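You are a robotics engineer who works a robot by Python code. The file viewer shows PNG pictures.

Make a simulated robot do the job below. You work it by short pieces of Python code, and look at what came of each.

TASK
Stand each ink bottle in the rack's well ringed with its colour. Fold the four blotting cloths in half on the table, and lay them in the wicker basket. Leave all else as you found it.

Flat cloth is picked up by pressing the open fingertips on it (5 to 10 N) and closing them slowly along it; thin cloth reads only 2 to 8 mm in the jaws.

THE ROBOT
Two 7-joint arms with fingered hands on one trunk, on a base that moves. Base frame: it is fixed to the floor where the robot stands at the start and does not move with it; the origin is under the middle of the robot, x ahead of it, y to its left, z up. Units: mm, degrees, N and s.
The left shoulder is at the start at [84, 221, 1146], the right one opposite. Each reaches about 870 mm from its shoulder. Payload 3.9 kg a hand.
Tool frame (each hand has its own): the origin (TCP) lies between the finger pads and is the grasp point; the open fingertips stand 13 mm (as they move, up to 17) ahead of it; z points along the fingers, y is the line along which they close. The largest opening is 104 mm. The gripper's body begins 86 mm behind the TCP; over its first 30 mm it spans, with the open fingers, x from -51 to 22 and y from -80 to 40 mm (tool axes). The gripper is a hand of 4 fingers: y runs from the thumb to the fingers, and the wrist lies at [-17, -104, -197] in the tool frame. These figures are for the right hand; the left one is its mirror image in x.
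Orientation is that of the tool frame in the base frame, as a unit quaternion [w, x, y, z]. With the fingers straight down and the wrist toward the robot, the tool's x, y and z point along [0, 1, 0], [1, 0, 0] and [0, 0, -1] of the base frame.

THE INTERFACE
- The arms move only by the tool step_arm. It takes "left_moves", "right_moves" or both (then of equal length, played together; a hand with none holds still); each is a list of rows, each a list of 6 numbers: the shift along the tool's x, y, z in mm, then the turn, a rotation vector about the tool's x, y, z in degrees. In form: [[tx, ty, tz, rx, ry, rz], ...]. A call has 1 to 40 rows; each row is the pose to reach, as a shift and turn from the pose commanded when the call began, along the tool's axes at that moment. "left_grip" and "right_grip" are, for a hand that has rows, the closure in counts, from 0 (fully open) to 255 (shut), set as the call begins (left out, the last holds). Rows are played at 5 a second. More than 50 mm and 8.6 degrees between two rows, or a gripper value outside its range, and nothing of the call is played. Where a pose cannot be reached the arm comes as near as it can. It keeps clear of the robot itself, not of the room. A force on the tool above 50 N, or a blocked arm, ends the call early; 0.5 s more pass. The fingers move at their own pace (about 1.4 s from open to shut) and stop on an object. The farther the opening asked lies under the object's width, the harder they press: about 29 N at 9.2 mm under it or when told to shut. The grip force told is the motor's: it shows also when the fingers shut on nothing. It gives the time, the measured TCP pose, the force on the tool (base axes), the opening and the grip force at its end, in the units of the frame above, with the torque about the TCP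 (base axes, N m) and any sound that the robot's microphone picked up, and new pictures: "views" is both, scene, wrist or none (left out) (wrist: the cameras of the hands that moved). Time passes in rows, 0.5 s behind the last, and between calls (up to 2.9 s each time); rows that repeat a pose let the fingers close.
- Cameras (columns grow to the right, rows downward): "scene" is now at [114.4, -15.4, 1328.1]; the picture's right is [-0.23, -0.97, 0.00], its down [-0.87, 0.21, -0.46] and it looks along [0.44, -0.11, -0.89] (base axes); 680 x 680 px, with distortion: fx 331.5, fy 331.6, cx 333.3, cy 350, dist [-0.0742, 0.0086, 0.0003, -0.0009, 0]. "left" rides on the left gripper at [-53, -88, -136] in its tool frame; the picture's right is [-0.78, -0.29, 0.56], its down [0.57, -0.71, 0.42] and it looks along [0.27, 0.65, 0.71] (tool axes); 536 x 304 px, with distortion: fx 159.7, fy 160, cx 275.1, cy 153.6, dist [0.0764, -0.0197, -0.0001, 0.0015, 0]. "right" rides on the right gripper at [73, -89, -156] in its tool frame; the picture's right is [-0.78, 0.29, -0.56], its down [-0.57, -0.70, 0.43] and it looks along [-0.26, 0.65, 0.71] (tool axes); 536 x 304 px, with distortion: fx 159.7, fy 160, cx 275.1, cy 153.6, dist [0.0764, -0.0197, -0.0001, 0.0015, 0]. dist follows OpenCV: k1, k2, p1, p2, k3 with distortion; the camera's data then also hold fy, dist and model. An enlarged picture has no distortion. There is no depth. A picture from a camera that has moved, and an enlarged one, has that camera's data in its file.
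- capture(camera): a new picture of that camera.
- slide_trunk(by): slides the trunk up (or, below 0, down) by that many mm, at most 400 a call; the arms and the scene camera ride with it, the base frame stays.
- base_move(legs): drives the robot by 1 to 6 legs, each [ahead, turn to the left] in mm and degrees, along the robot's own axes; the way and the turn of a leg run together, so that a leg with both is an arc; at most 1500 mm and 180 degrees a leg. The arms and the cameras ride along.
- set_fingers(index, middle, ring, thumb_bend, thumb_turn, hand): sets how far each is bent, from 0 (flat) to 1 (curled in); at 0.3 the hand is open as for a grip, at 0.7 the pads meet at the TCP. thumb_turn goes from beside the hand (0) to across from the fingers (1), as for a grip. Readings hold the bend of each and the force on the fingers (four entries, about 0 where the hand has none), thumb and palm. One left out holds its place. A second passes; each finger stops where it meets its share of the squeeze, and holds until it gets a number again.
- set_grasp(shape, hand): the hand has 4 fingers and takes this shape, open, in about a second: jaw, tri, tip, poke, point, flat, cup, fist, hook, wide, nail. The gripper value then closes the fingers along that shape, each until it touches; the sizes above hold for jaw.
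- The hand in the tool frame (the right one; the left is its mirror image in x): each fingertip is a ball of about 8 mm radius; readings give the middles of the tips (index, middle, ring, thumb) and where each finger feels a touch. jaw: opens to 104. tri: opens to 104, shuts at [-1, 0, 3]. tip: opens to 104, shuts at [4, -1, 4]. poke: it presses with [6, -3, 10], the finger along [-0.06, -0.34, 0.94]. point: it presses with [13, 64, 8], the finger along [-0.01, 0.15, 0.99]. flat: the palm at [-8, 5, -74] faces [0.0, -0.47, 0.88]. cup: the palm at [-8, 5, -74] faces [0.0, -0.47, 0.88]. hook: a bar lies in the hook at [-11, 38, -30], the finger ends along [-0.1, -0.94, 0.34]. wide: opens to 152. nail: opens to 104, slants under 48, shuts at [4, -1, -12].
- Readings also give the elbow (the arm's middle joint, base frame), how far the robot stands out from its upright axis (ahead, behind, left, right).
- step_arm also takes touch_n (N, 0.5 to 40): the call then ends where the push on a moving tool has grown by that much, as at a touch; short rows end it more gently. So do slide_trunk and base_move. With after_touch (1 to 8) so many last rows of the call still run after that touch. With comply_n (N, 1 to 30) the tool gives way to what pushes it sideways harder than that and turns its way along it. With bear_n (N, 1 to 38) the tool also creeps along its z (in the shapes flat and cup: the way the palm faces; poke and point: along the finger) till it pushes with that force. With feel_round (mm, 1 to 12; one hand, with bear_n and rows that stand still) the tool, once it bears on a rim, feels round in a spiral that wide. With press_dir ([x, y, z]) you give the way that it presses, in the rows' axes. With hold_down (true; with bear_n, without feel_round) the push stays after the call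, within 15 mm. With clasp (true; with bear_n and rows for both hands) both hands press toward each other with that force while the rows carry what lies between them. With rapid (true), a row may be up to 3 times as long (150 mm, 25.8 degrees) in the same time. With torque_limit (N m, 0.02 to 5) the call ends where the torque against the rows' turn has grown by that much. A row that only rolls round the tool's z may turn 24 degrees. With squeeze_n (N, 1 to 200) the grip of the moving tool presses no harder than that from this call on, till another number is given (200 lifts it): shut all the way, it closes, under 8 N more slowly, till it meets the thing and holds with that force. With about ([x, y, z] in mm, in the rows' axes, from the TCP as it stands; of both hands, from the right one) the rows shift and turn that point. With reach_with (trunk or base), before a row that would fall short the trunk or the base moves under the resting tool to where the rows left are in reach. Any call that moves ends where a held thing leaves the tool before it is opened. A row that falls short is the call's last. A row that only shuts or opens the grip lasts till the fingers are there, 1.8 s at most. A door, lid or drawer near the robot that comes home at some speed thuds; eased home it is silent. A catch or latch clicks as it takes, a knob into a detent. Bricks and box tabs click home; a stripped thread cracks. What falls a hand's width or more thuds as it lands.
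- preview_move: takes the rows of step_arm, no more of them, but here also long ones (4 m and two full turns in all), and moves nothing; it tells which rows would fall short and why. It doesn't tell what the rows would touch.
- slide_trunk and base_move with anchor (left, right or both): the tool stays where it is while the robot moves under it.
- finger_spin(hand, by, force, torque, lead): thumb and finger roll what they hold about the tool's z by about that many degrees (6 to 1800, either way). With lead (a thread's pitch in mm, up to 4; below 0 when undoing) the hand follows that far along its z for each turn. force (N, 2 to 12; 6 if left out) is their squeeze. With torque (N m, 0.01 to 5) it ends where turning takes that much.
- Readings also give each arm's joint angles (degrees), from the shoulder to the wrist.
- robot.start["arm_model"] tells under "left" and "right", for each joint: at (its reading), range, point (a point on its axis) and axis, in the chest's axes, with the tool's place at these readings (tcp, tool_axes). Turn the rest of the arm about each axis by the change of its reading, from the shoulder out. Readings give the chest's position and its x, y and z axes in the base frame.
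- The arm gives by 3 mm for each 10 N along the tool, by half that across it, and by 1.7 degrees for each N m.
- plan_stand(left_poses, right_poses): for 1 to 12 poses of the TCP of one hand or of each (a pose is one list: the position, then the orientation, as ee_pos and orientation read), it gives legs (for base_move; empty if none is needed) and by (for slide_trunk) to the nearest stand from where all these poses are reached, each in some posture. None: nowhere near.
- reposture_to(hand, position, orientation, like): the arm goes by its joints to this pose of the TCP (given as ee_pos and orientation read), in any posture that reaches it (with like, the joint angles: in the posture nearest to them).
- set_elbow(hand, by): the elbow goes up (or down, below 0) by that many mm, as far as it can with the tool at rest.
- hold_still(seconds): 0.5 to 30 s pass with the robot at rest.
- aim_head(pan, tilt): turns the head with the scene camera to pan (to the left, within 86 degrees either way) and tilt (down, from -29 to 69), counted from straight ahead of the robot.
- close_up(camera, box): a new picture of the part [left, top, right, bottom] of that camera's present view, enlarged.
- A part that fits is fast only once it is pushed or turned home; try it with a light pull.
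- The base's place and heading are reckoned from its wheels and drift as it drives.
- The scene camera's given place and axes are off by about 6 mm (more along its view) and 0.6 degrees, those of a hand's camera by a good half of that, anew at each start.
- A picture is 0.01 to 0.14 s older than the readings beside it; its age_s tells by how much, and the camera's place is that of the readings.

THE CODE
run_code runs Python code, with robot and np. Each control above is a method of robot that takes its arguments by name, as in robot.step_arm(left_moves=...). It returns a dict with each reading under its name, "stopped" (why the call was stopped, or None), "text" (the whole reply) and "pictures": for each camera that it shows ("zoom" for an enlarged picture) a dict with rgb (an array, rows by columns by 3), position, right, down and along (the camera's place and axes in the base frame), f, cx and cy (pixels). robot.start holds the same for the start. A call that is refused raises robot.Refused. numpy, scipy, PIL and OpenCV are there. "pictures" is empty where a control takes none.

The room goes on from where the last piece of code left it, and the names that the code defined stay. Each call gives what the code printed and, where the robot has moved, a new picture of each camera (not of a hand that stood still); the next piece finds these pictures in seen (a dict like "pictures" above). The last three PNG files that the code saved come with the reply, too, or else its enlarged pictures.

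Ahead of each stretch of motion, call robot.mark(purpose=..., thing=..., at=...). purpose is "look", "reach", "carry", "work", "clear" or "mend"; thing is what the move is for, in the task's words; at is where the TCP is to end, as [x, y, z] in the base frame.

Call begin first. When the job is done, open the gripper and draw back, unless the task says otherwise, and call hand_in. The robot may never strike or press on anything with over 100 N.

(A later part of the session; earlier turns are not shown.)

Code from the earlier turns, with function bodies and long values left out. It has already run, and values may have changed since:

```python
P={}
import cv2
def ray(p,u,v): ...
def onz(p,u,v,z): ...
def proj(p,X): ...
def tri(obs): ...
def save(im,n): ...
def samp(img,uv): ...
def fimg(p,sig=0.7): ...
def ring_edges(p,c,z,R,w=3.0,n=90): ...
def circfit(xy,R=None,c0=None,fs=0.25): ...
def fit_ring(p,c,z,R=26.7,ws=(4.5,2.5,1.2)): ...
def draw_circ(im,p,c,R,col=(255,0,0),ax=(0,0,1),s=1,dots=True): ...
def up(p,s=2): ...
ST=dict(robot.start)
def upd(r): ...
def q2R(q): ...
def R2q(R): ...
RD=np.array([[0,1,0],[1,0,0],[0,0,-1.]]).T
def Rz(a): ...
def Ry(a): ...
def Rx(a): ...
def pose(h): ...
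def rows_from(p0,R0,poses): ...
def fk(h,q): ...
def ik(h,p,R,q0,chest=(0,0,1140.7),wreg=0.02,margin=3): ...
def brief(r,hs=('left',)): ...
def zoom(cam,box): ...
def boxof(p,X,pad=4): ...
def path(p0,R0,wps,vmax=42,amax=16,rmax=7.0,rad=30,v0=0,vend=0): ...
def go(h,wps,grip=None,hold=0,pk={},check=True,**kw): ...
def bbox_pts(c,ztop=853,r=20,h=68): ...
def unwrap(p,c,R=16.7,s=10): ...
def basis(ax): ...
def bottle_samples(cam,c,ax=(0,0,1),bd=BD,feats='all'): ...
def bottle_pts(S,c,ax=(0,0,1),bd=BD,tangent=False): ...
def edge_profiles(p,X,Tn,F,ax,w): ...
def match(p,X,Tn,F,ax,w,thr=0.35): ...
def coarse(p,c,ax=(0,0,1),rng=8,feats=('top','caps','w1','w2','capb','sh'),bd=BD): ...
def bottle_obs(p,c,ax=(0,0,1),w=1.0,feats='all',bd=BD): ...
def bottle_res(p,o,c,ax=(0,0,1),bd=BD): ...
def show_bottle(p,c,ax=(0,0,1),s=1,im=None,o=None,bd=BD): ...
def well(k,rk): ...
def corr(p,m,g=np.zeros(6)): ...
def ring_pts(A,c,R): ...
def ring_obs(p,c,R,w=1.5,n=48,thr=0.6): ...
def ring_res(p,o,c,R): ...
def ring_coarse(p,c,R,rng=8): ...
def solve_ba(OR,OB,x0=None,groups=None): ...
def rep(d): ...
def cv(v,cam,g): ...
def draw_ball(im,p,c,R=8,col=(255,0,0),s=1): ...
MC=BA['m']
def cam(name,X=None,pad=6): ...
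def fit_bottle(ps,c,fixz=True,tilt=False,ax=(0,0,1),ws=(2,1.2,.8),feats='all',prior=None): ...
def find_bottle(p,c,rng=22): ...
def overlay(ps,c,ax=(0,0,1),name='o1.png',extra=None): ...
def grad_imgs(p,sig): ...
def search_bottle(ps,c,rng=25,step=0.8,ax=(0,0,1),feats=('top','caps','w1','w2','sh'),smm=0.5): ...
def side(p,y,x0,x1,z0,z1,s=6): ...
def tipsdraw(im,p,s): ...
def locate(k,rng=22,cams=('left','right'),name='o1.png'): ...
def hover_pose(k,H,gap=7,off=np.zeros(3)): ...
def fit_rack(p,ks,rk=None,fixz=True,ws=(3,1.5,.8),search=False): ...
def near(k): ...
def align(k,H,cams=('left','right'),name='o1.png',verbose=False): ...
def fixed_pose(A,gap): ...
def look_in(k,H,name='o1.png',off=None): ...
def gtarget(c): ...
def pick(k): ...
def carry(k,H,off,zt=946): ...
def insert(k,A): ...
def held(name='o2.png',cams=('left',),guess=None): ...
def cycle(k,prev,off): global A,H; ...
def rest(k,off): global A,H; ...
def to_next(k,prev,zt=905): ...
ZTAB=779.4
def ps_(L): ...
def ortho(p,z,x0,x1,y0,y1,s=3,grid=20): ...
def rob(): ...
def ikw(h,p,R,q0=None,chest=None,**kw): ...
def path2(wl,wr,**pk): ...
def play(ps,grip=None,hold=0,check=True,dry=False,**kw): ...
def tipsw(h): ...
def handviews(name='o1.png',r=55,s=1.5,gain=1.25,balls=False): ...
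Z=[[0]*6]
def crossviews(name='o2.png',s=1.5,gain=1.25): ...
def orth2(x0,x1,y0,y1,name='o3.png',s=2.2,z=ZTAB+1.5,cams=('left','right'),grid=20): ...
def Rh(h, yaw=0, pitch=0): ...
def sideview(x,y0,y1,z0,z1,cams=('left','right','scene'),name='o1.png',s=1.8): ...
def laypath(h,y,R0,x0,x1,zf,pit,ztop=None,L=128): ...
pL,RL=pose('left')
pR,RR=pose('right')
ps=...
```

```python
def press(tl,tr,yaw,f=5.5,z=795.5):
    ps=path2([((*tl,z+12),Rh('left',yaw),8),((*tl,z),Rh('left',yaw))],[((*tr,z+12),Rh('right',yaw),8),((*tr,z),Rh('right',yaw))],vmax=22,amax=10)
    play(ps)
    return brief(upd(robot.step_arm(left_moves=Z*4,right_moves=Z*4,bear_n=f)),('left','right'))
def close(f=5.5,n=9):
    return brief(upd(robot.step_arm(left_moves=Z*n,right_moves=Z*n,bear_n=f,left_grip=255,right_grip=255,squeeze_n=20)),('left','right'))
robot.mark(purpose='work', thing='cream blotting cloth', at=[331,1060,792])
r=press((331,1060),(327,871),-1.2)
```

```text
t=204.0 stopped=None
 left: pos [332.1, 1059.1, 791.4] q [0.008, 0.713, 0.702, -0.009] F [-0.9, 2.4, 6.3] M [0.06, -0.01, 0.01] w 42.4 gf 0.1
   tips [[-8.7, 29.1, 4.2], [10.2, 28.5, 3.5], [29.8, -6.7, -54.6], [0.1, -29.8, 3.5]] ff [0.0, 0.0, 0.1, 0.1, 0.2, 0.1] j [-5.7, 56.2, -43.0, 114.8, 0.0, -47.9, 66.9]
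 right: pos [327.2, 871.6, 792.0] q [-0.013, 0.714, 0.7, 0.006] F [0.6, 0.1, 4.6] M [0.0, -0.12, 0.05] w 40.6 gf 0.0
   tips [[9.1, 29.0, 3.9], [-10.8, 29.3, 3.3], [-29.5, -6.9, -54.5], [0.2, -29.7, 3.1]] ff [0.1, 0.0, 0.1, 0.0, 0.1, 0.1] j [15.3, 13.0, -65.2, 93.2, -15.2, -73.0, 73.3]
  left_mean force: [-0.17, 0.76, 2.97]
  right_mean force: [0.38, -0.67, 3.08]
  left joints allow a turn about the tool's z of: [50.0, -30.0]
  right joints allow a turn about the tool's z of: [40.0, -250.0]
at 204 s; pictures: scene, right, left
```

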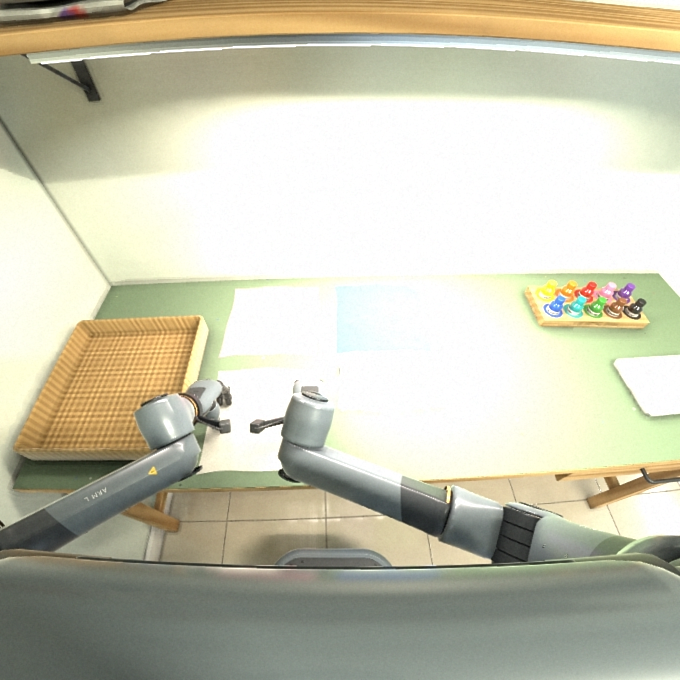

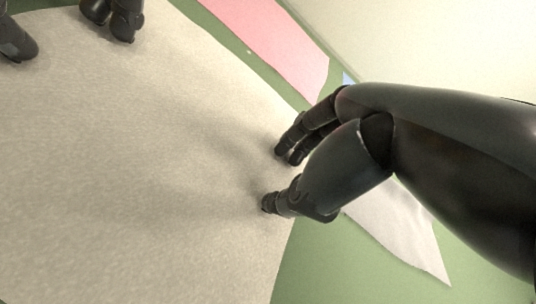

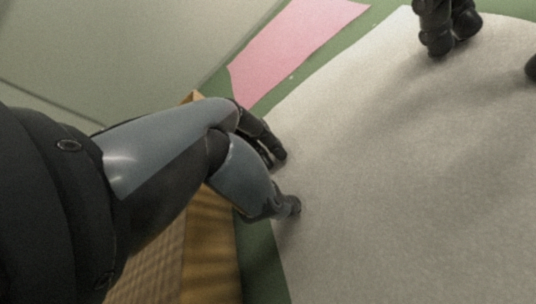

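```python
def close(f=5.5,n=9,dl=0,dr=0):
    a={}
    for h,d in (('left',dl),('right',dr)):
        p0,R0=pose(h); a[h+'_moves']=rows_from(p0,R0,[(p0,Ry(d)@R0)]*n)
    return brief(upd(robot.step_arm(**a,bear_n=f,left_grip=255,right_grip=255,squeeze_n=20)),('left','right'))
r=close(dr=-0.8)
crossviews('o1.png'); orth2(175,485,815,1125,'o2.png'); handviews('o3.png')
```

```text
t=206.4 stopped=None
 left: pos [331.1, 1058.5, 791.1] q [0.008, 0.713, 0.701, -0.01] F [-2.8, -0.2, 5.8] M [-0.02, 0.07, 0.01] w 1.6 gf 19.9
   tips [[-7.6, 0.8, 2.5], [10.9, 0.5, 2.2], [29.8, -6.7, -54.6], [0.1, -15.1, 3.0]] ff [0.0, 0.0, 0.0, 0.1, 2.1, 0.0] j [-5.8, 56.3, -43.0, 114.9, 0.1, -47.8, 66.8]
 right: pos [326.4, 871.5, 791.0] q [-0.01, 0.714, 0.7, 0.01] F [-0.6, 0.3, 1.6] M [0.04, 0.05, 0.03] w 3.2 gf 19.8
   tips [[7.8, -0.3, 3.0], [-11.7, 0.3, 2.2], [-29.7, -7.4, -55.3], [-0.6, -13.9, 3.1]] ff [0.1, 0.1, 0.1, 0.1, 0.1, 0.1] j [15.0, 13.2, -65.5, 93.2, -16.1, -72.6, 73.9]
  left_mean force: [0.18, 0.28, 5.18]
  left_touch: [None, None, None, [-3.0, -18.6, 13.3]]
  right_mean force: [-0.69, -0.3, 5.38]
  left joints allow a turn about the tool's z of: [50.0, -30.0]
  right joints allow a turn about the tool's z of: [40.0, -250.0]
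at 207 s; pictures: scene, right, left, o1.png, o2.png, o3.png
```

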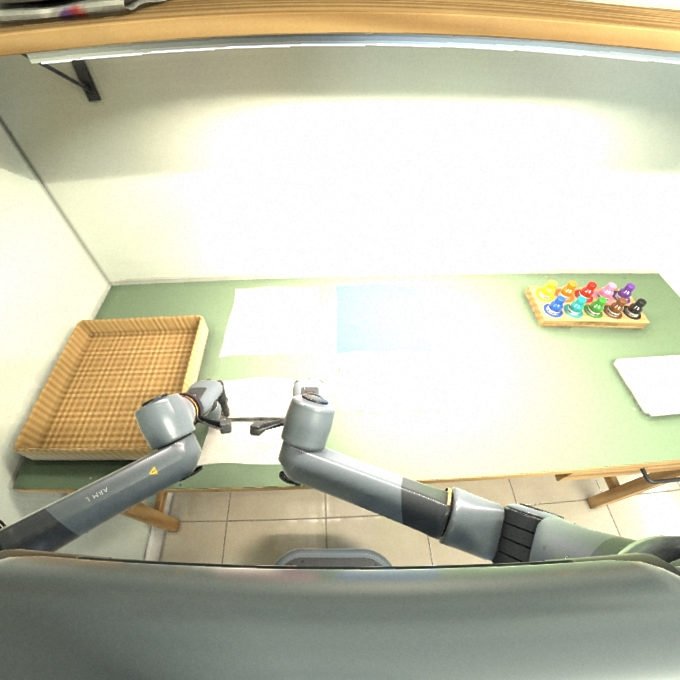

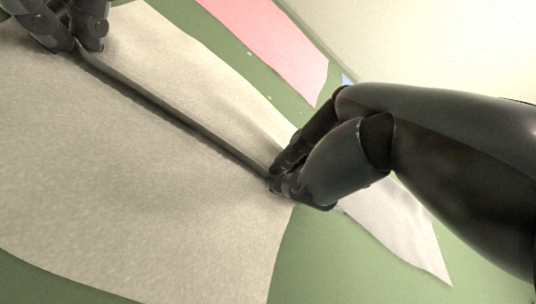

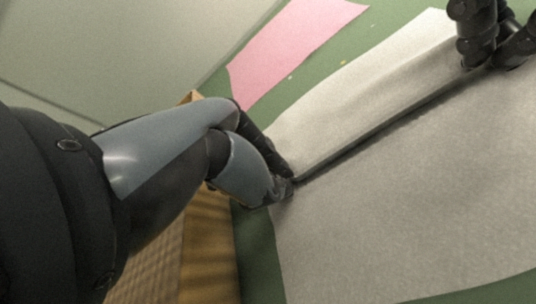

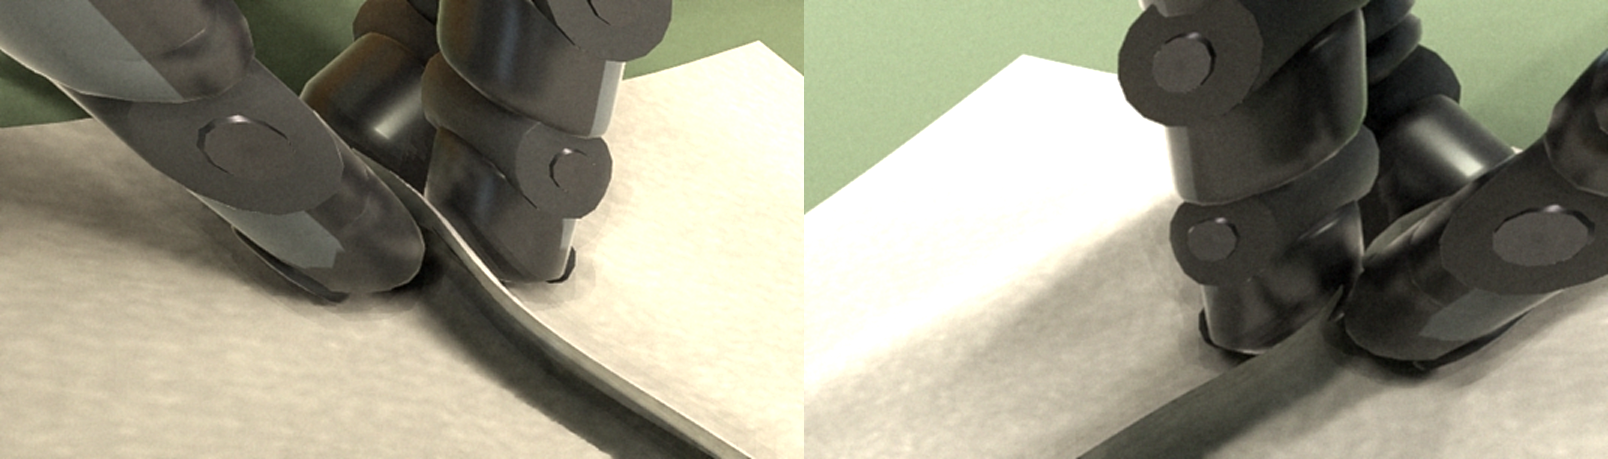

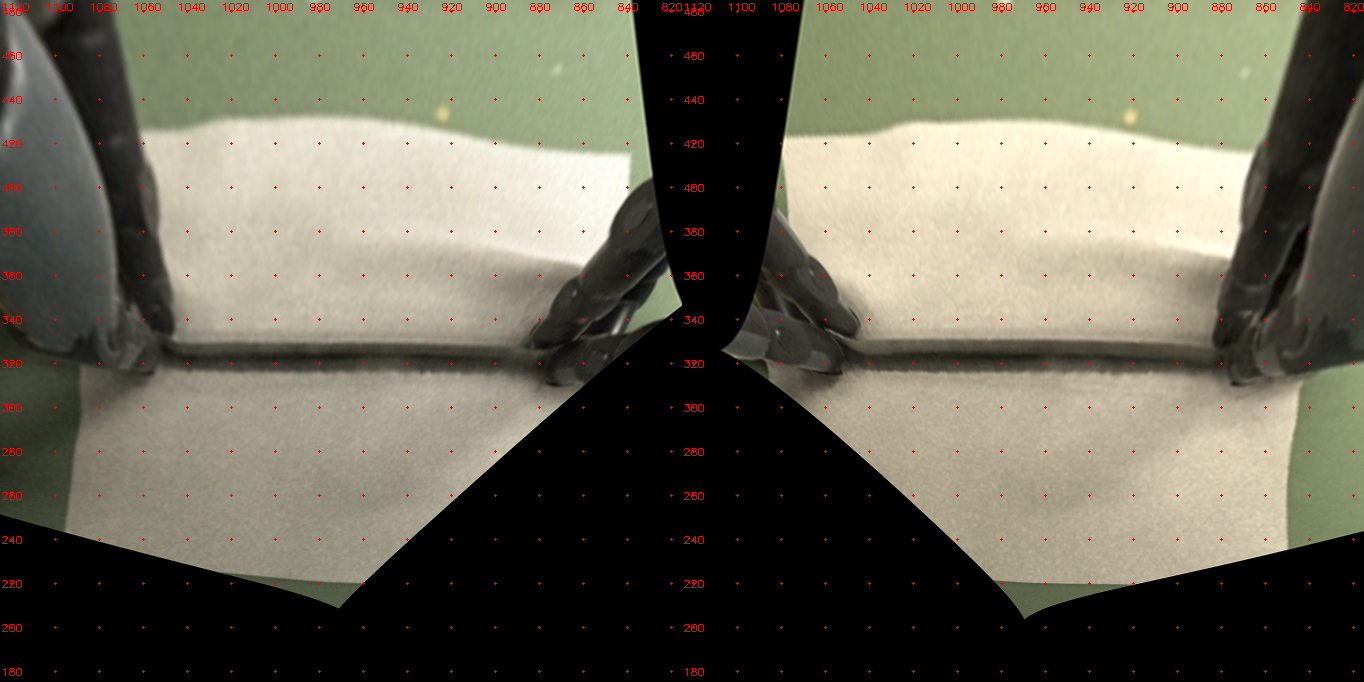

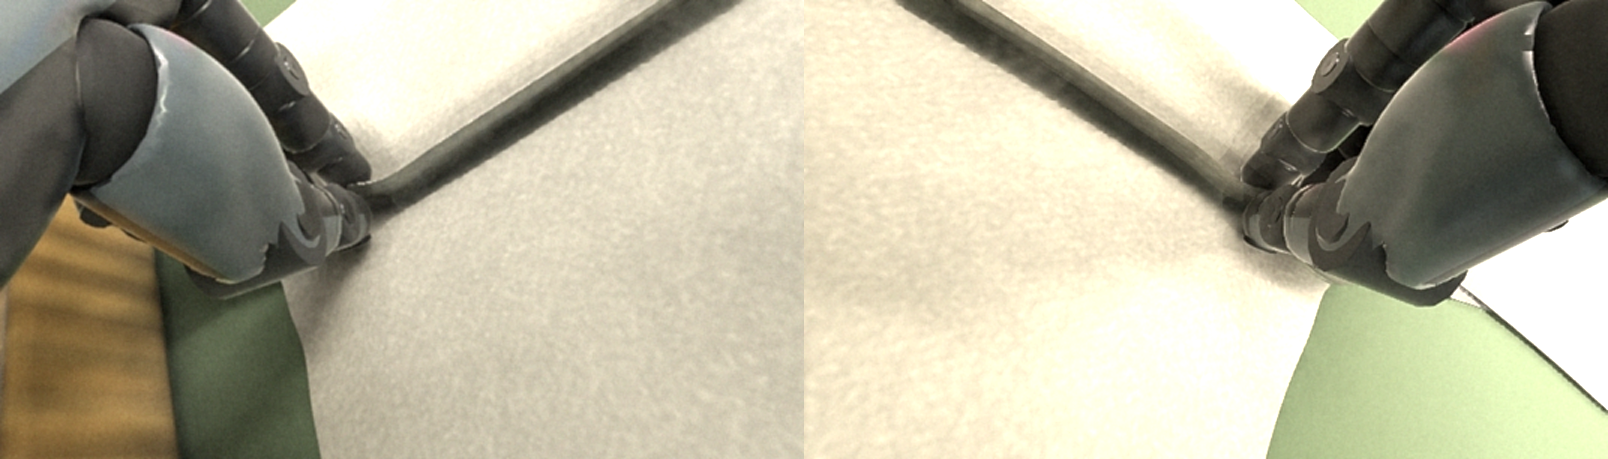

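```python
pL,RL=pose('left'); pR,RR=pose('right')
robot.mark(purpose='work', thing='cream blotting cloth', at=[447,1058,803])
ps=path2([(pL+[-4,-1,70],RL,40),((302,1057.5,938),RL)],[(pR+[-4,1,70],RR,40),((298,872.5,938),RR)],vmax=24,amax=9)
r=brief(play(ps),('left','right'))
def hang(name='o1.png'):
    save(np.hstack([np.clip(up(zoom(h,b),1.5)*1.15,0,255).astype(np.uint8) for h,b in (('left',[255,0,535,260]),('right',[0,0,280,260]))]),name)
hang()
```

```text
t=209.3 stopped=None
 left: pos [302.5, 1057.4, 935.4] q [0.007, 0.713, 0.701, -0.011] F [0.0, -0.3, -0.5] M [-0.05, -0.03, -0.01] w 0.0 gf 19.4
   tips [[-7.6, 0.8, 2.5], [10.5, -1.0, 1.8], [30.4, -3.8, -64.1], [0.5, -11.8, 3.2]] ff [0.0, 0.0, 0.0, 0.0, 0.0, 0.0] j [-12.3, 74.1, -28.2, 142.1, 14.6, -61.0, 68.6]
 right: pos [299.3, 872.4, 937.1] q [-0.01, 0.714, 0.7, 0.01] F [0.0, 0.1, -0.1] M [0.04, 0.0, 0.02] w 0.0 gf 20.1
   tips [[7.0, 0.8, 3.5], [-10.9, -1.2, 2.2], [-30.4, -4.4, -65.8], [0.4, -11.2, 2.5]] ff [0.0, 0.0, 0.0, 0.0, 0.0, 0.0] j [16.3, 11.2, -61.9, 116.3, -13.9, -96.3, 64.1]
  left joints allow a turn about the tool's z of: [40.0, -30.0]
  right joints allow a turn about the tool's z of: [30.0, -270.0]
at 210 s; pictures: scene, right, left, o1.png
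```

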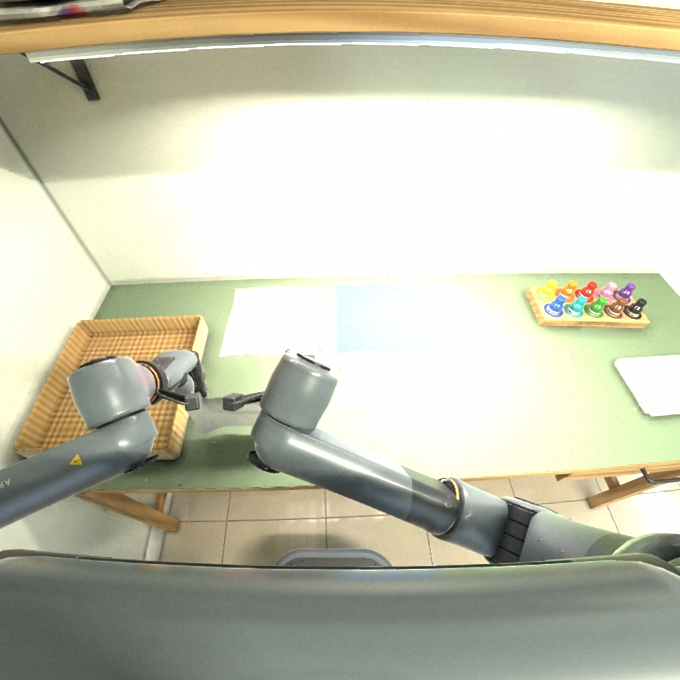

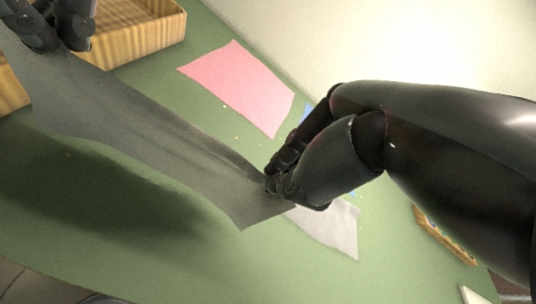

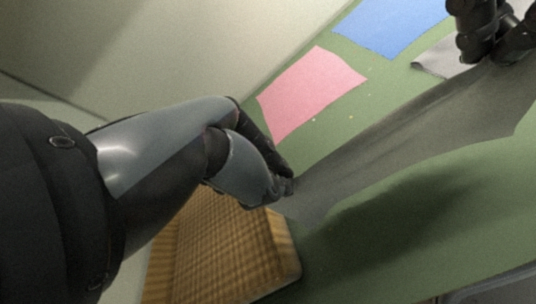

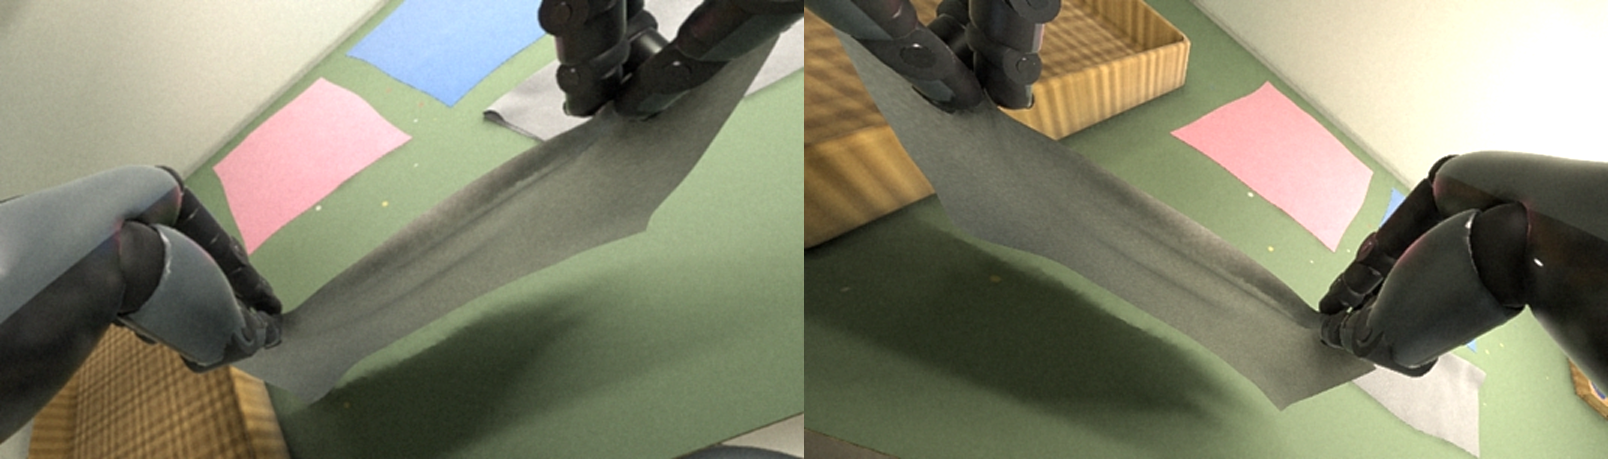

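```python
pL,RL=pose('left'); pR,RR=pose('right')
def laypath(y,R0,x0,x1,zf,pit,L=128,first=True):
    s=np.sign(x1-x0)
    w=[((x0+s*28,y,zf+L-24),Ry(pit*.2)@R0,20),((x1-s*22,y,zf+27),Ry(pit*.9)@R0,20),((x1,y,zf+23),Ry(pit)@R0)]
    return ([((x0-s*4,y,zf+L+6),R0,16)] if first else [])+w
ps=path2(laypath(1058,RL,308,449,ZTAB,20),laypath(871.5,RR,305,446,ZTAB,20),vmax=17,amax=7)
r=brief(play(ps),('left','right'))
crossviews('o1.png'); orth2(255,505,815,1125,'o2.png')
save(cam('scene',np.array([(300,830,780),(480,830,780),(300,1110,780),(480,1110,780)]),5)['rgb'],'o3.png')
```

```text
t=216.3 stopped=None
 left: pos [449.1, 1058.7, 801.7] q [-0.117, 0.701, 0.69, -0.136] F [-0.2, -1.5, 0.1] M [0.0, -0.02, 0.01] w 0.0 gf 20.1
   tips [[-7.6, 0.8, 2.5], [10.5, -1.0, 1.8], [30.4, -3.8, -64.1], [0.0, -11.9, 2.4]] ff [0.0, 0.0, 0.1, 0.1, 0.1, 0.1] j [27.0, 47.5, -46.9, 89.7, 43.3, -64.5, 42.8]
 right: pos [445.4, 871.8, 802.0] q [-0.131, 0.704, 0.689, -0.114] F [0.0, 1.2, 0.0] M [0.03, 0.0, -0.01] w 0.0 gf 19.5
   tips [[7.0, 0.8, 3.5], [-10.9, -1.2, 2.2], [-30.4, -4.4, -65.8], [1.0, -11.2, 2.4]] ff [0.0, 0.0, 0.0, 0.0, 0.0, 0.0] j [42.9, 4.8, -56.8, 63.8, 24.7, -73.2, 58.7]
  left joints allow a turn about the tool's z of: [80.0, -30.0]
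  right joints allow a turn about the tool's z of: [30.0, -70.0]
at 217 s; pictures: scene, right, left, o1.png, o2.png, o3.png
```

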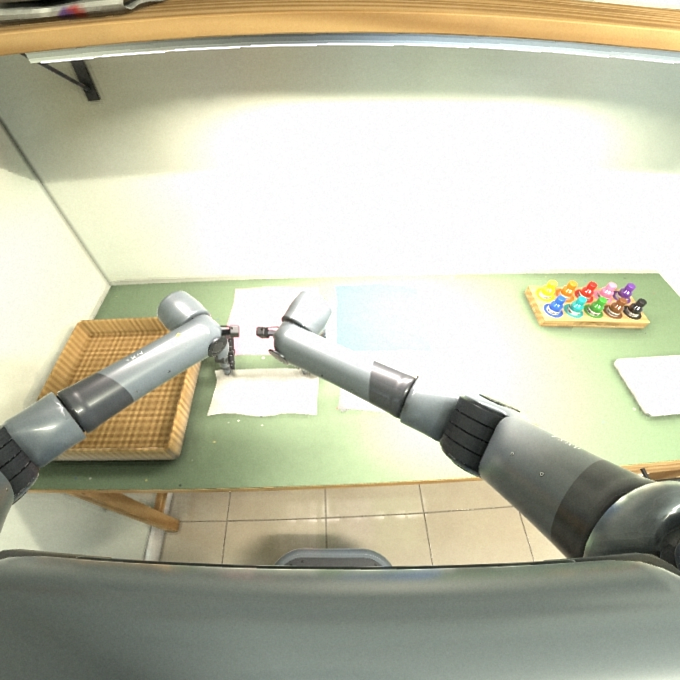

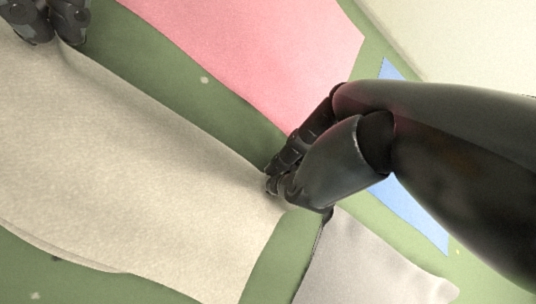

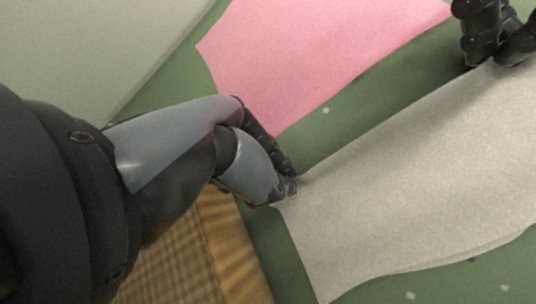

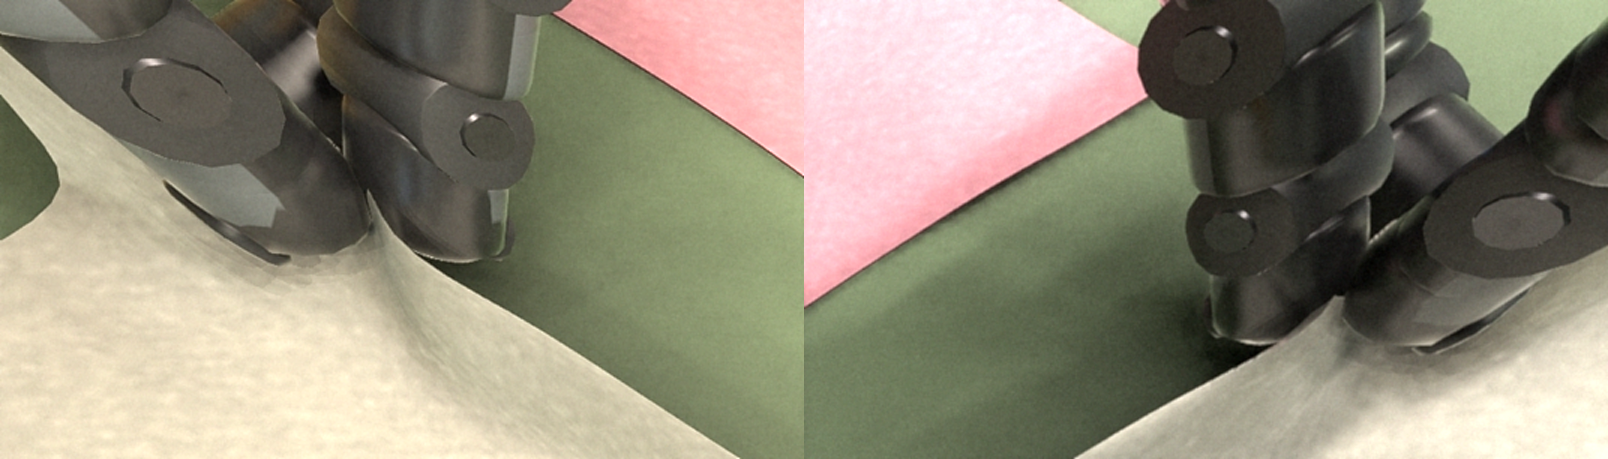

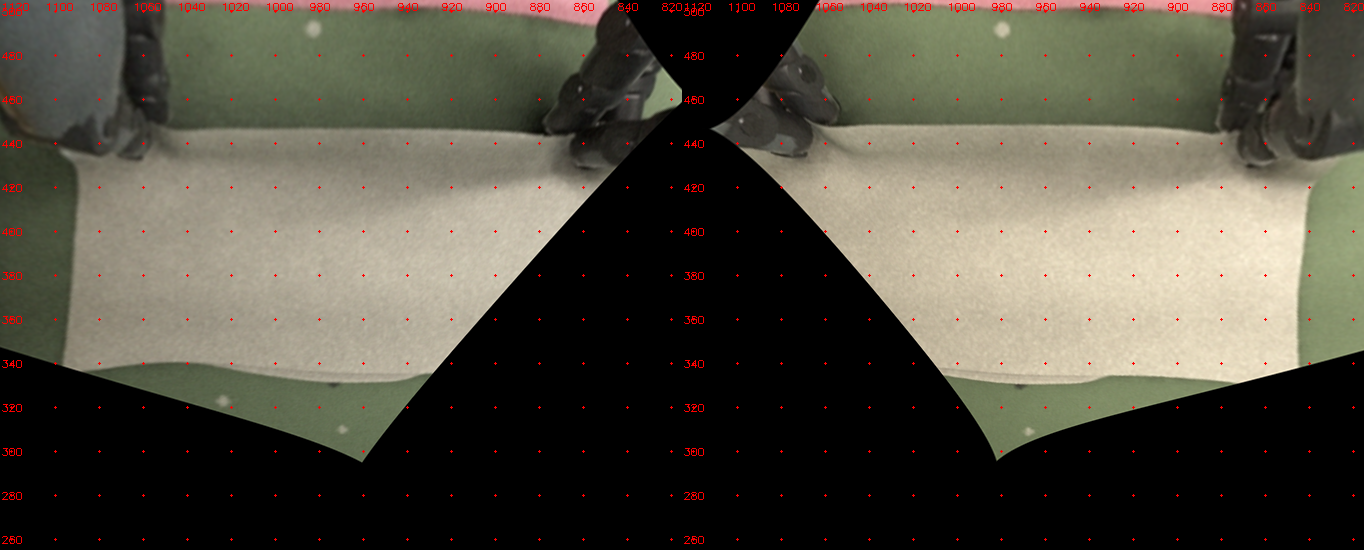

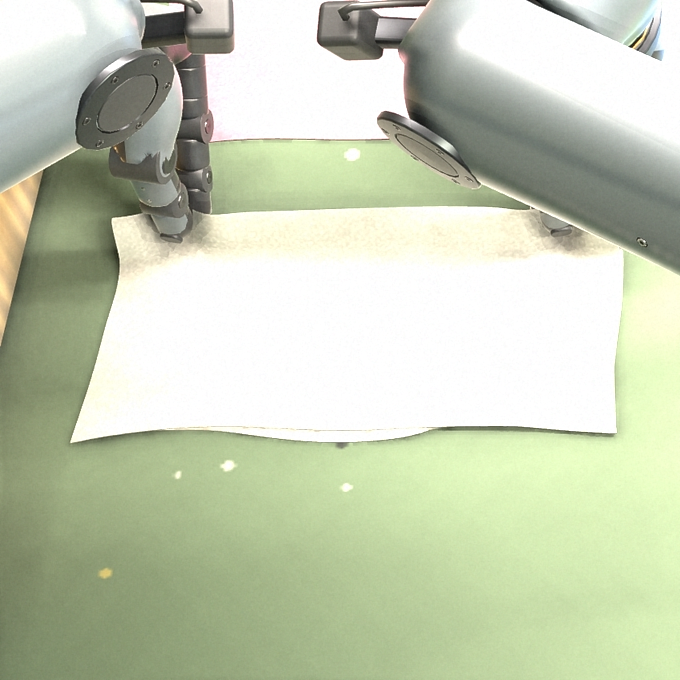

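```python
pL,RL=pose('left'); pR,RR=pose('right')
robot.mark(purpose='clear', thing='cream blotting cloth', at=[470,1058,880])
upd(robot.step_arm(left_moves=Z,right_moves=Z,left_grip=200,right_grip=200))
ps=path2([(pL+[16,0,45],Ry(-4)@RL,30),((470,1058,880),Rh('left',-1.2))],[(pR+[16,0,45],Ry(-4)@RR,30),((468,871,880),Rh('right',-1.2))],vmax=30,amax=14)
r=brief(play(ps,grip=150),('left','right'))
BKX=np.array([(x,y,z) for x in (230,630) for y in (1120,1490) for z in (780,845)])
sb=cam('scene',BKX,4); rb=cam('right',np.array([(x,y,z) for x in (400,630) for y in (1120,1490) for z in (780,845)]),4); lb=cam('left')
P['sb'],P['rb'],P['lb']=sb,rb,lb
save(sb['rgb'],'o1.png'); save(np.vstack([up(rb,1.6),up(lb,1.6)[:,:858]]),'o2.png')
```

```text
t=219.5 stopped=None
 left: pos [470.3, 1057.5, 880.7] q [0.007, 0.714, 0.7, -0.009] F [-0.4, -0.3, -0.2] M [0.02, -0.06, 0.01] w 40.6 gf 0.0
   tips [[-8.9, 28.7, 3.8], [10.8, 29.5, 3.9], [30.7, -6.6, -53.7], [0.1, -29.6, 3.5]] ff [0.0, 0.1, 0.0, 0.0, 0.1, 0.0] j [18.5, 55.1, -41.7, 106.6, 24.2, -56.7, 54.9]
 right: pos [467.6, 871.3, 879.9] q [-0.015, 0.717, 0.697, 0.0] F [-0.1, -0.3, -0.1] M [0.04, -0.01, 0.03] w 42.8 gf 0.0
   tips [[9.1, 29.7, 4.3], [-10.8, 29.6, 4.0], [-30.4, -7.4, -54.7], [-0.2, -29.7, 2.8]] ff [0.0, 0.0, 0.1, 0.0, 0.0, 0.0] j [40.1, 12.2, -59.4, 82.4, 7.9, -74.9, 68.6]
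  left joints allow a turn about the tool's z of: [200.0, -30.0]
  right joints allow a turn about the tool's z of: [40.0, -120.0]
at 219 s; pictures: scene, right, left, o1.png, o2.png
```

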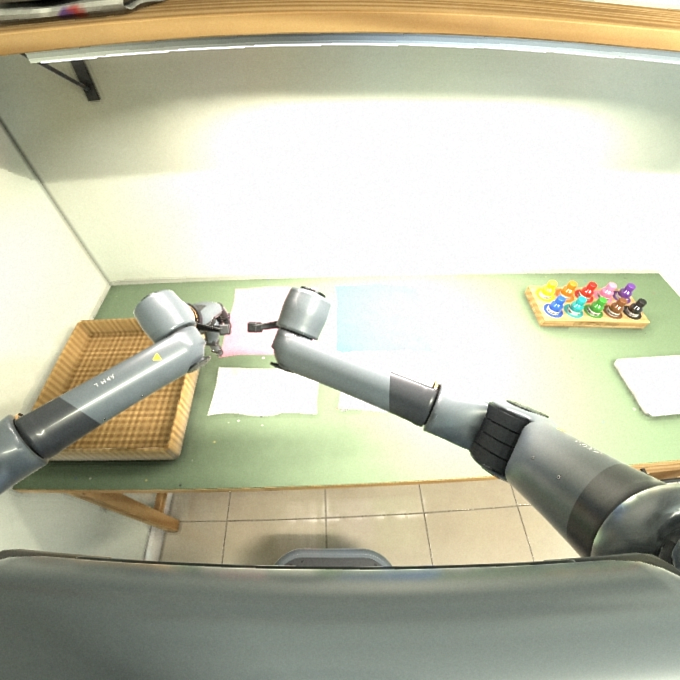

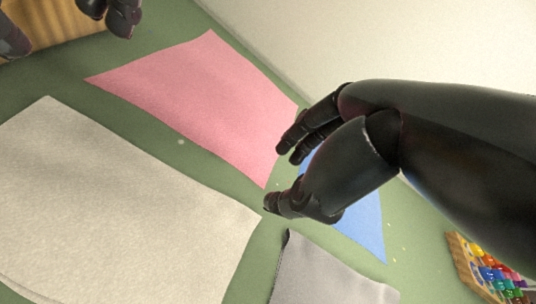

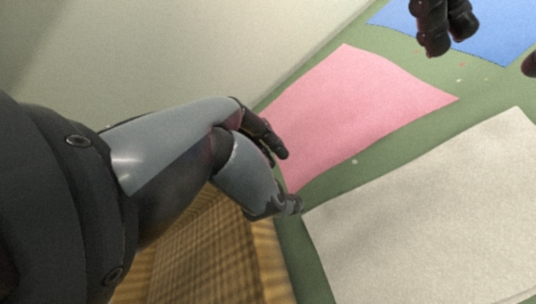

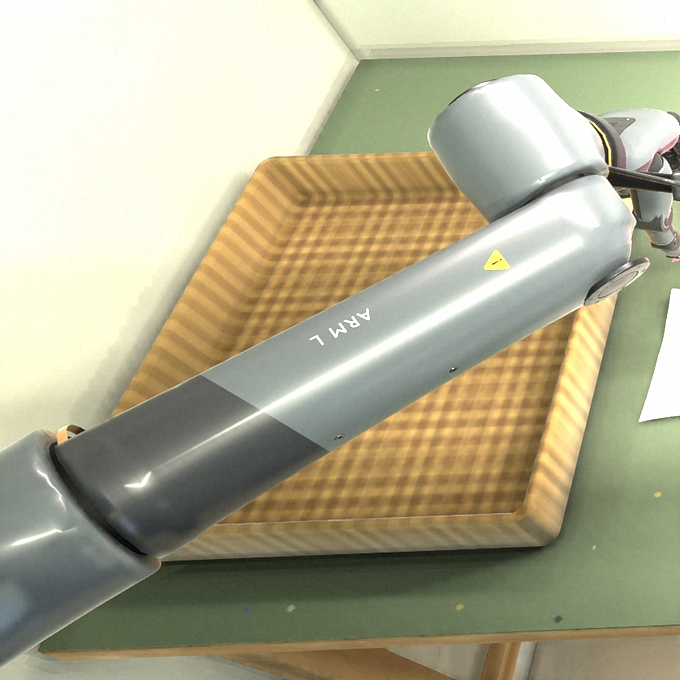

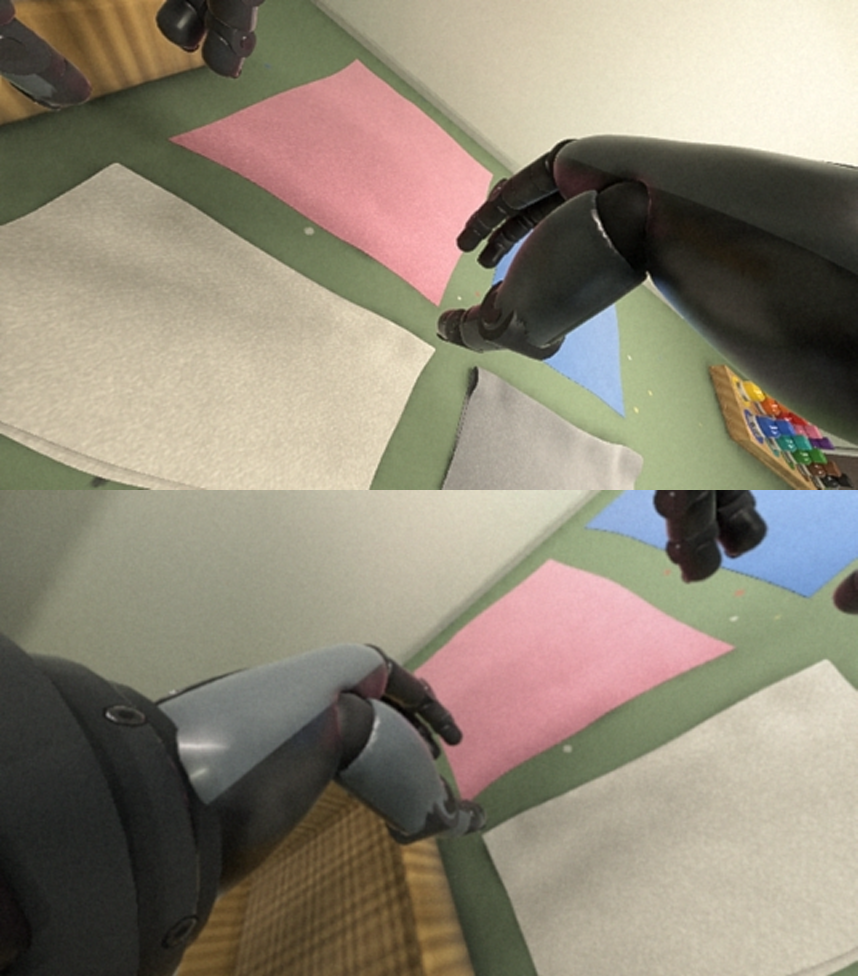

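```python
s6=corr(P['s6'],MC['scene']); bk=corr(P['s5_bk'],MC['scene']); zc=corr(P['z_cl'],MC['scene'])
print('rim near-right',tri([(bk,121,287),(zc,119,297)]),'far-right',tri([(bk,433,270),(zc,338,230)]),'far-left',tri([(bk,350,141),(zc,254,175)]),'near-left',tri([(bk,85,152),(zc,55,224)]))
save(np.hstack([ortho(s6,z,160,830,1060,1560,1.4,20) for z in (ZTAB+4,840)]),'o1.png')
for z in (830,835,840,845): print(z,'s6',[onz(s6,u,v,z)[:2].round() for u,v in [(14,449),(78,321),(206,317),(177,449)]],'s5',[onz(bk,u,v,z)[:2].round() for u,v in [(85,152),(350,141),(433,270),(121,287)]])
print('wall',onz(s6,110,286,ZTAB),onz(s6,13,488,ZTAB))
def as_if(stand,L,Rr):
    X,Y,hd,zc=stand; c,A=rob(); T=A@Rz(hd).T
    f=lambda w:[(c+T@(np.array(p)-[X,Y,zc]),T@R) for p,R in w]
    t=play({'left':f(L),'right':f(Rr)},dry=True)
    return 'ok' if 'fall short' not in t else ' | '.join(l[:150] for l in t.split('\n') if 'fall short' in l)
def pair(yc,seq,d=93.5):
    return [((x,yc+d,z),Ry(p)@RD) for x,z,p in seq],[((x,yc-d,z),Ry(p)@RD) for x,z,p in seq]
tests={'pink':pair(965,[(624,850,0),(624,792,0),(660,938,0),(590,850,-10),(520,803,-20)]),
 'blue':pair(666,[(622,850,0),(622,792,0),(660,938,0),(590,850,-10),(520,803,-20)]),
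 'grey':pair(670,[(450,850,0),(450,792,0),(420,980,0)]),
 'cream':pair(965,[(450,850,0),(450,792,0),(420,980,0)]),
 'bk_far':pair(1298,[(450,980,0),(570,950,0),(500,860,-10),(440,810,-20)]),
 'bk_near':pair(1298,[(450,980,0),(290,950,0),(350,860,10),(420,810,20)]),
 'bk_far_fwd':pair(1298,[(420,980,0),(410,950,0),(480,860,10),(550,810,20)])}
for st in [(20,880,10,1272),(20,880,10,1200),(20,900,15,1200),(0,950,10,1220)]:
    print(st)
    for k,(L,Rr) in tests.items(): print('   ',k,as_if(st,L,Rr))
```

```text
rim near-right (array([ 253.18, 1130.05,  842.72]), [1.6, 1.6]) far-right (array([ 617.23, 1163.62,  823.83]), [1.9, 1.9]) far-left (array([ 609.48, 1477.89,  829.41]), [2.2, 2.2]) near-left (array([ 249.08, 1434.09,  849.87]), [0.1, 0.1])
830 s6 [array([ 246., 1482.]), array([ 600., 1484.]), array([ 593., 1130.]), array([ 241., 1126.])] s5 [array([ 255., 1477.]), array([ 606., 1475.]), array([ 610., 1153.]), array([ 255., 1150.])]
835 s6 [array([ 244., 1476.]), array([ 595., 1478.]), array([ 589., 1128.]), array([ 239., 1123.])] s5 [array([ 253., 1466.]), array([ 602., 1464.]), array([ 605., 1144.]), array([ 254., 1142.])]
840 s6 [array([ 242., 1471.]), array([ 591., 1473.]), array([ 584., 1125.]), array([ 237., 1121.])] s5 [array([ 252., 1456.]), array([ 598., 1454.]), array([ 601., 1136.]), array([ 252., 1134.])]
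845 s6 [array([ 240., 1466.]), array([ 586., 1468.]), array([ 579., 1123.]), array([ 235., 1119.])] s5 [array([ 250., 1445.]), array([ 594., 1443.]), array([ 597., 1128.]), array([ 251., 1125.])]
wall [ 790.53 1491.53  779.4 ] [ 179.25 1492.51  779.4 ]
(20, 880, 10, 1272)
    pink ok
    blue left hand would fall short: row 2 (row 2: the arm would meet the robot's body; short by 18.0 mm and 0.0 degrees; another posture of the arm reaches th
    grey ok
    cream ok
    bk_far right hand would fall short: row 4 (row 4: the arm would meet the robot's body; short by 73.0 mm and 9.0 degrees; the last pose is in reach with the t
    bk_near right hand would fall short: row 2 (row 2: the arm would meet the robot's body; short by 5.0 mm and 0.0 degrees; the last pose is in reach with the tr
    bk_far_fwd right hand would fall short: row 4 (row 4: the arm would meet the robot's body; short by 66.0 mm and 8.0 degrees; the last pose is in reach with the t
(20, 880, 10, 1200)
    pink ok
    blue ok
    grey right hand would fall short: row 3 (row 3: joint 2, 4 at its end (1 is at the shoulder); short by 37.0 mm and 0.0 degrees; another posture of the arm 
    cream ok
    bk_far right hand would fall short: row 4 (row 4: the arm would meet the robot's body; short by 10.0 mm and 1.0 degrees; the last pose is in reach with the t
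    bk_near ok
    bk_far_fwd right hand would fall short: row 4 (row 4: the arm would meet the robot's body; short by 27.0 mm and 3.0 degrees; the last pose is in reach with the t
(20, 900, 15, 1200)
    pink ok
    blue left hand would fall short: row 2, 3 (row 2: the arm would meet the robot's body; short by 44.0 mm and 0.0 degrees; the last pose is in reach with the
    grey right hand would fall short: row 3 (row 3: joint 2, 4 at its end (1 is at the shoulder); short by 43.0 mm and 0.0 degrees; another posture of the arm 
    cream ok
    bk_far ok
    bk_near ok
    bk_far_fwd ok
(0, 950, 10, 1220)
    pink ok
    blue left hand would fall short: row 1, 2, 3, 4 (row 1: the arm would meet the robot's body; short by 42.0 mm and 1.0 degrees; the last pose is in reach wi
    grey ok
    cream ok
    bk_far ok
    bk_near ok
    bk_far_fwd ok
at 219 s; pictures: scene, o1.png
```

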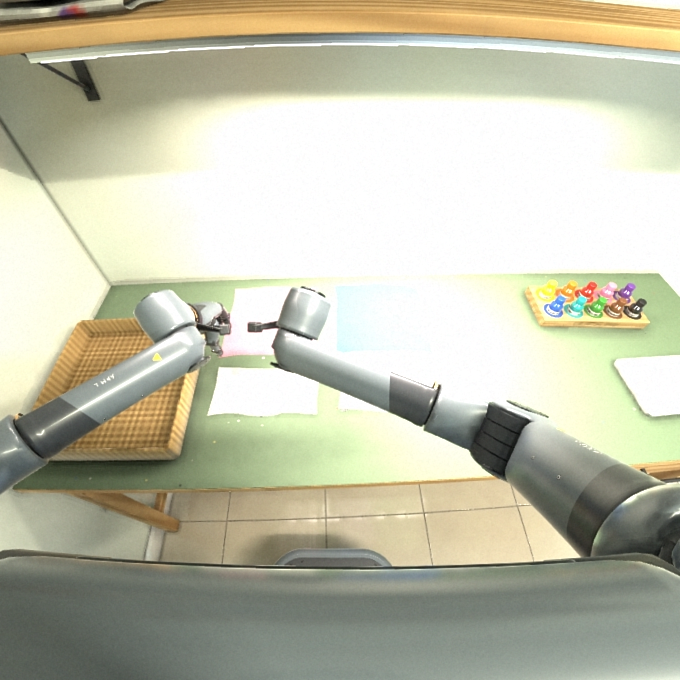

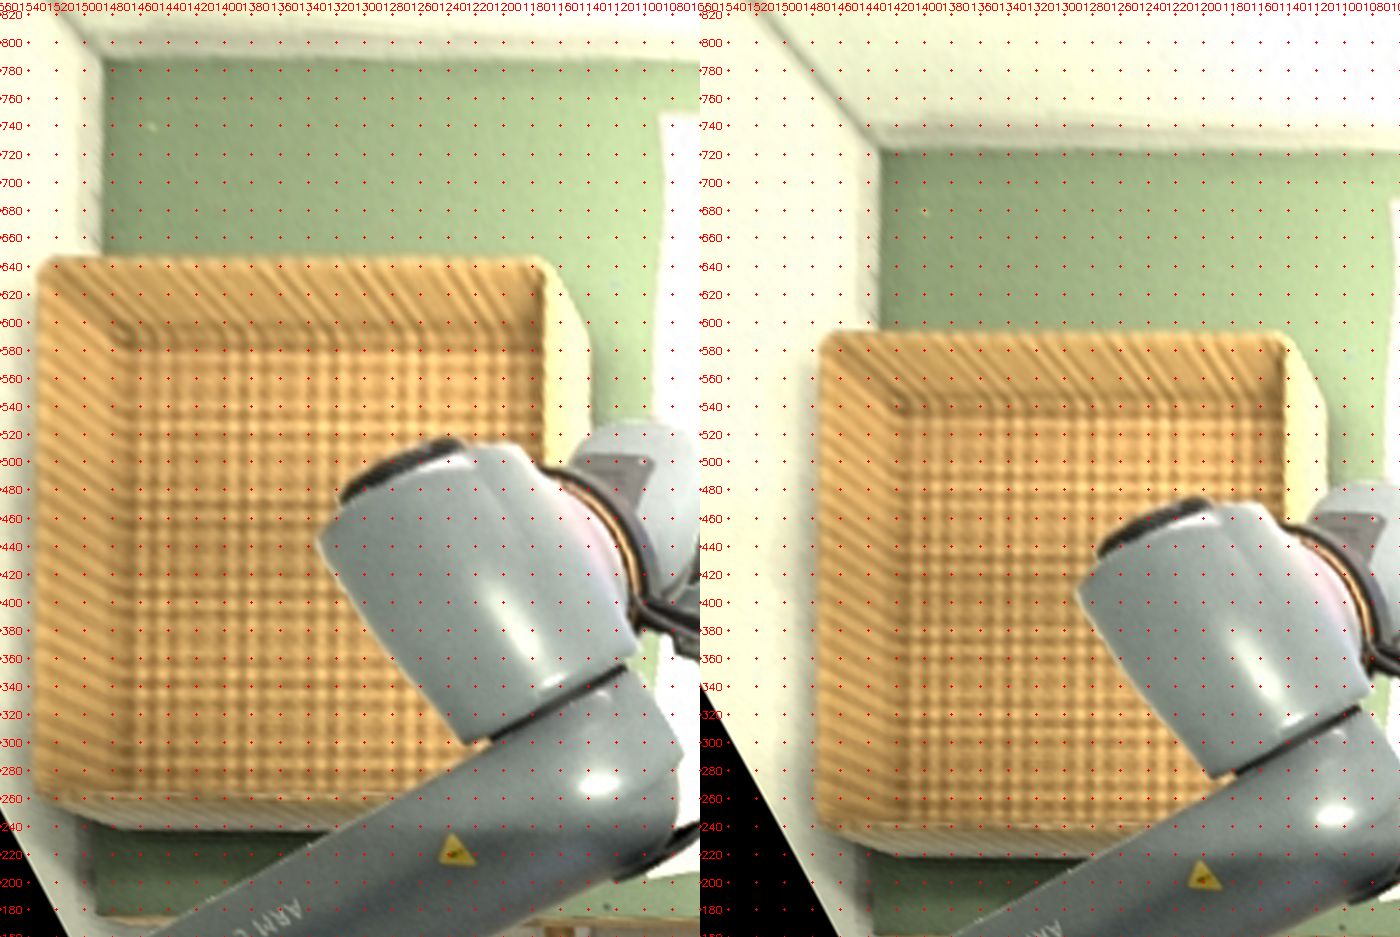

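```python
def armpts(h,q=None,chest=None):
    c,A=rob() if chest is None else chest
    a,b,pts,axs=fk(h,ST[h+'_joint angles'] if q is None else q)
    return a@A.T+c,A@b,pts@A.T+c,axs@A.T
t,Rt,pts,axs=armpts('left'); print(pts,axs[5])
# wrist centre: closest point of axes 5,6,7
def wristc(pts,axs):
    A=np.zeros((3,3)); b=np.zeros(3)
    for i in (4,5,6): M=np.eye(3)-np.outer(axs[i],axs[i]); A+=M; b+=M@pts[i]
    return np.linalg.solve(A,b)
w=wristc(pts,axs); print(w,Rt.T@(w-t),(w-pts[5])@axs[5])
p=cam('scene',np.array([w+[a*130,b*130,c_*100] for a in(-1,1) for b in(-1,1) for c_ in(-1,1)]),0); im=up(p,1.3)
for d,col in ((-70,(255,0,0)),(-20,(255,128,0)),(0,(0,255,0)),(60,(0,0,255)),(80,(255,0,255))): draw_circ(im,p,w+d*axs[5],45,col,ax=axs[5],s=1.3)
save(im,'o1.png')
```

```text
[[ -45.47  981.31 1272.88]
 [ -35.84 1050.15 1273.86]
 [ -11.01 1119.27 1227.58]
 [  71.32 1265.68 1110.8 ]
 [ 162.83 1207.76 1078.35]
 [ 366.23 1080.63 1076.61]
 [ 399.16 1078.98 1032.64]] [-0.67 -0.57 -0.48]
[ 345.71 1062.97 1061.92] [  -0.95 -124.57 -181.42] 30.806439854828117
at 219 s; pictures: o1.png
```

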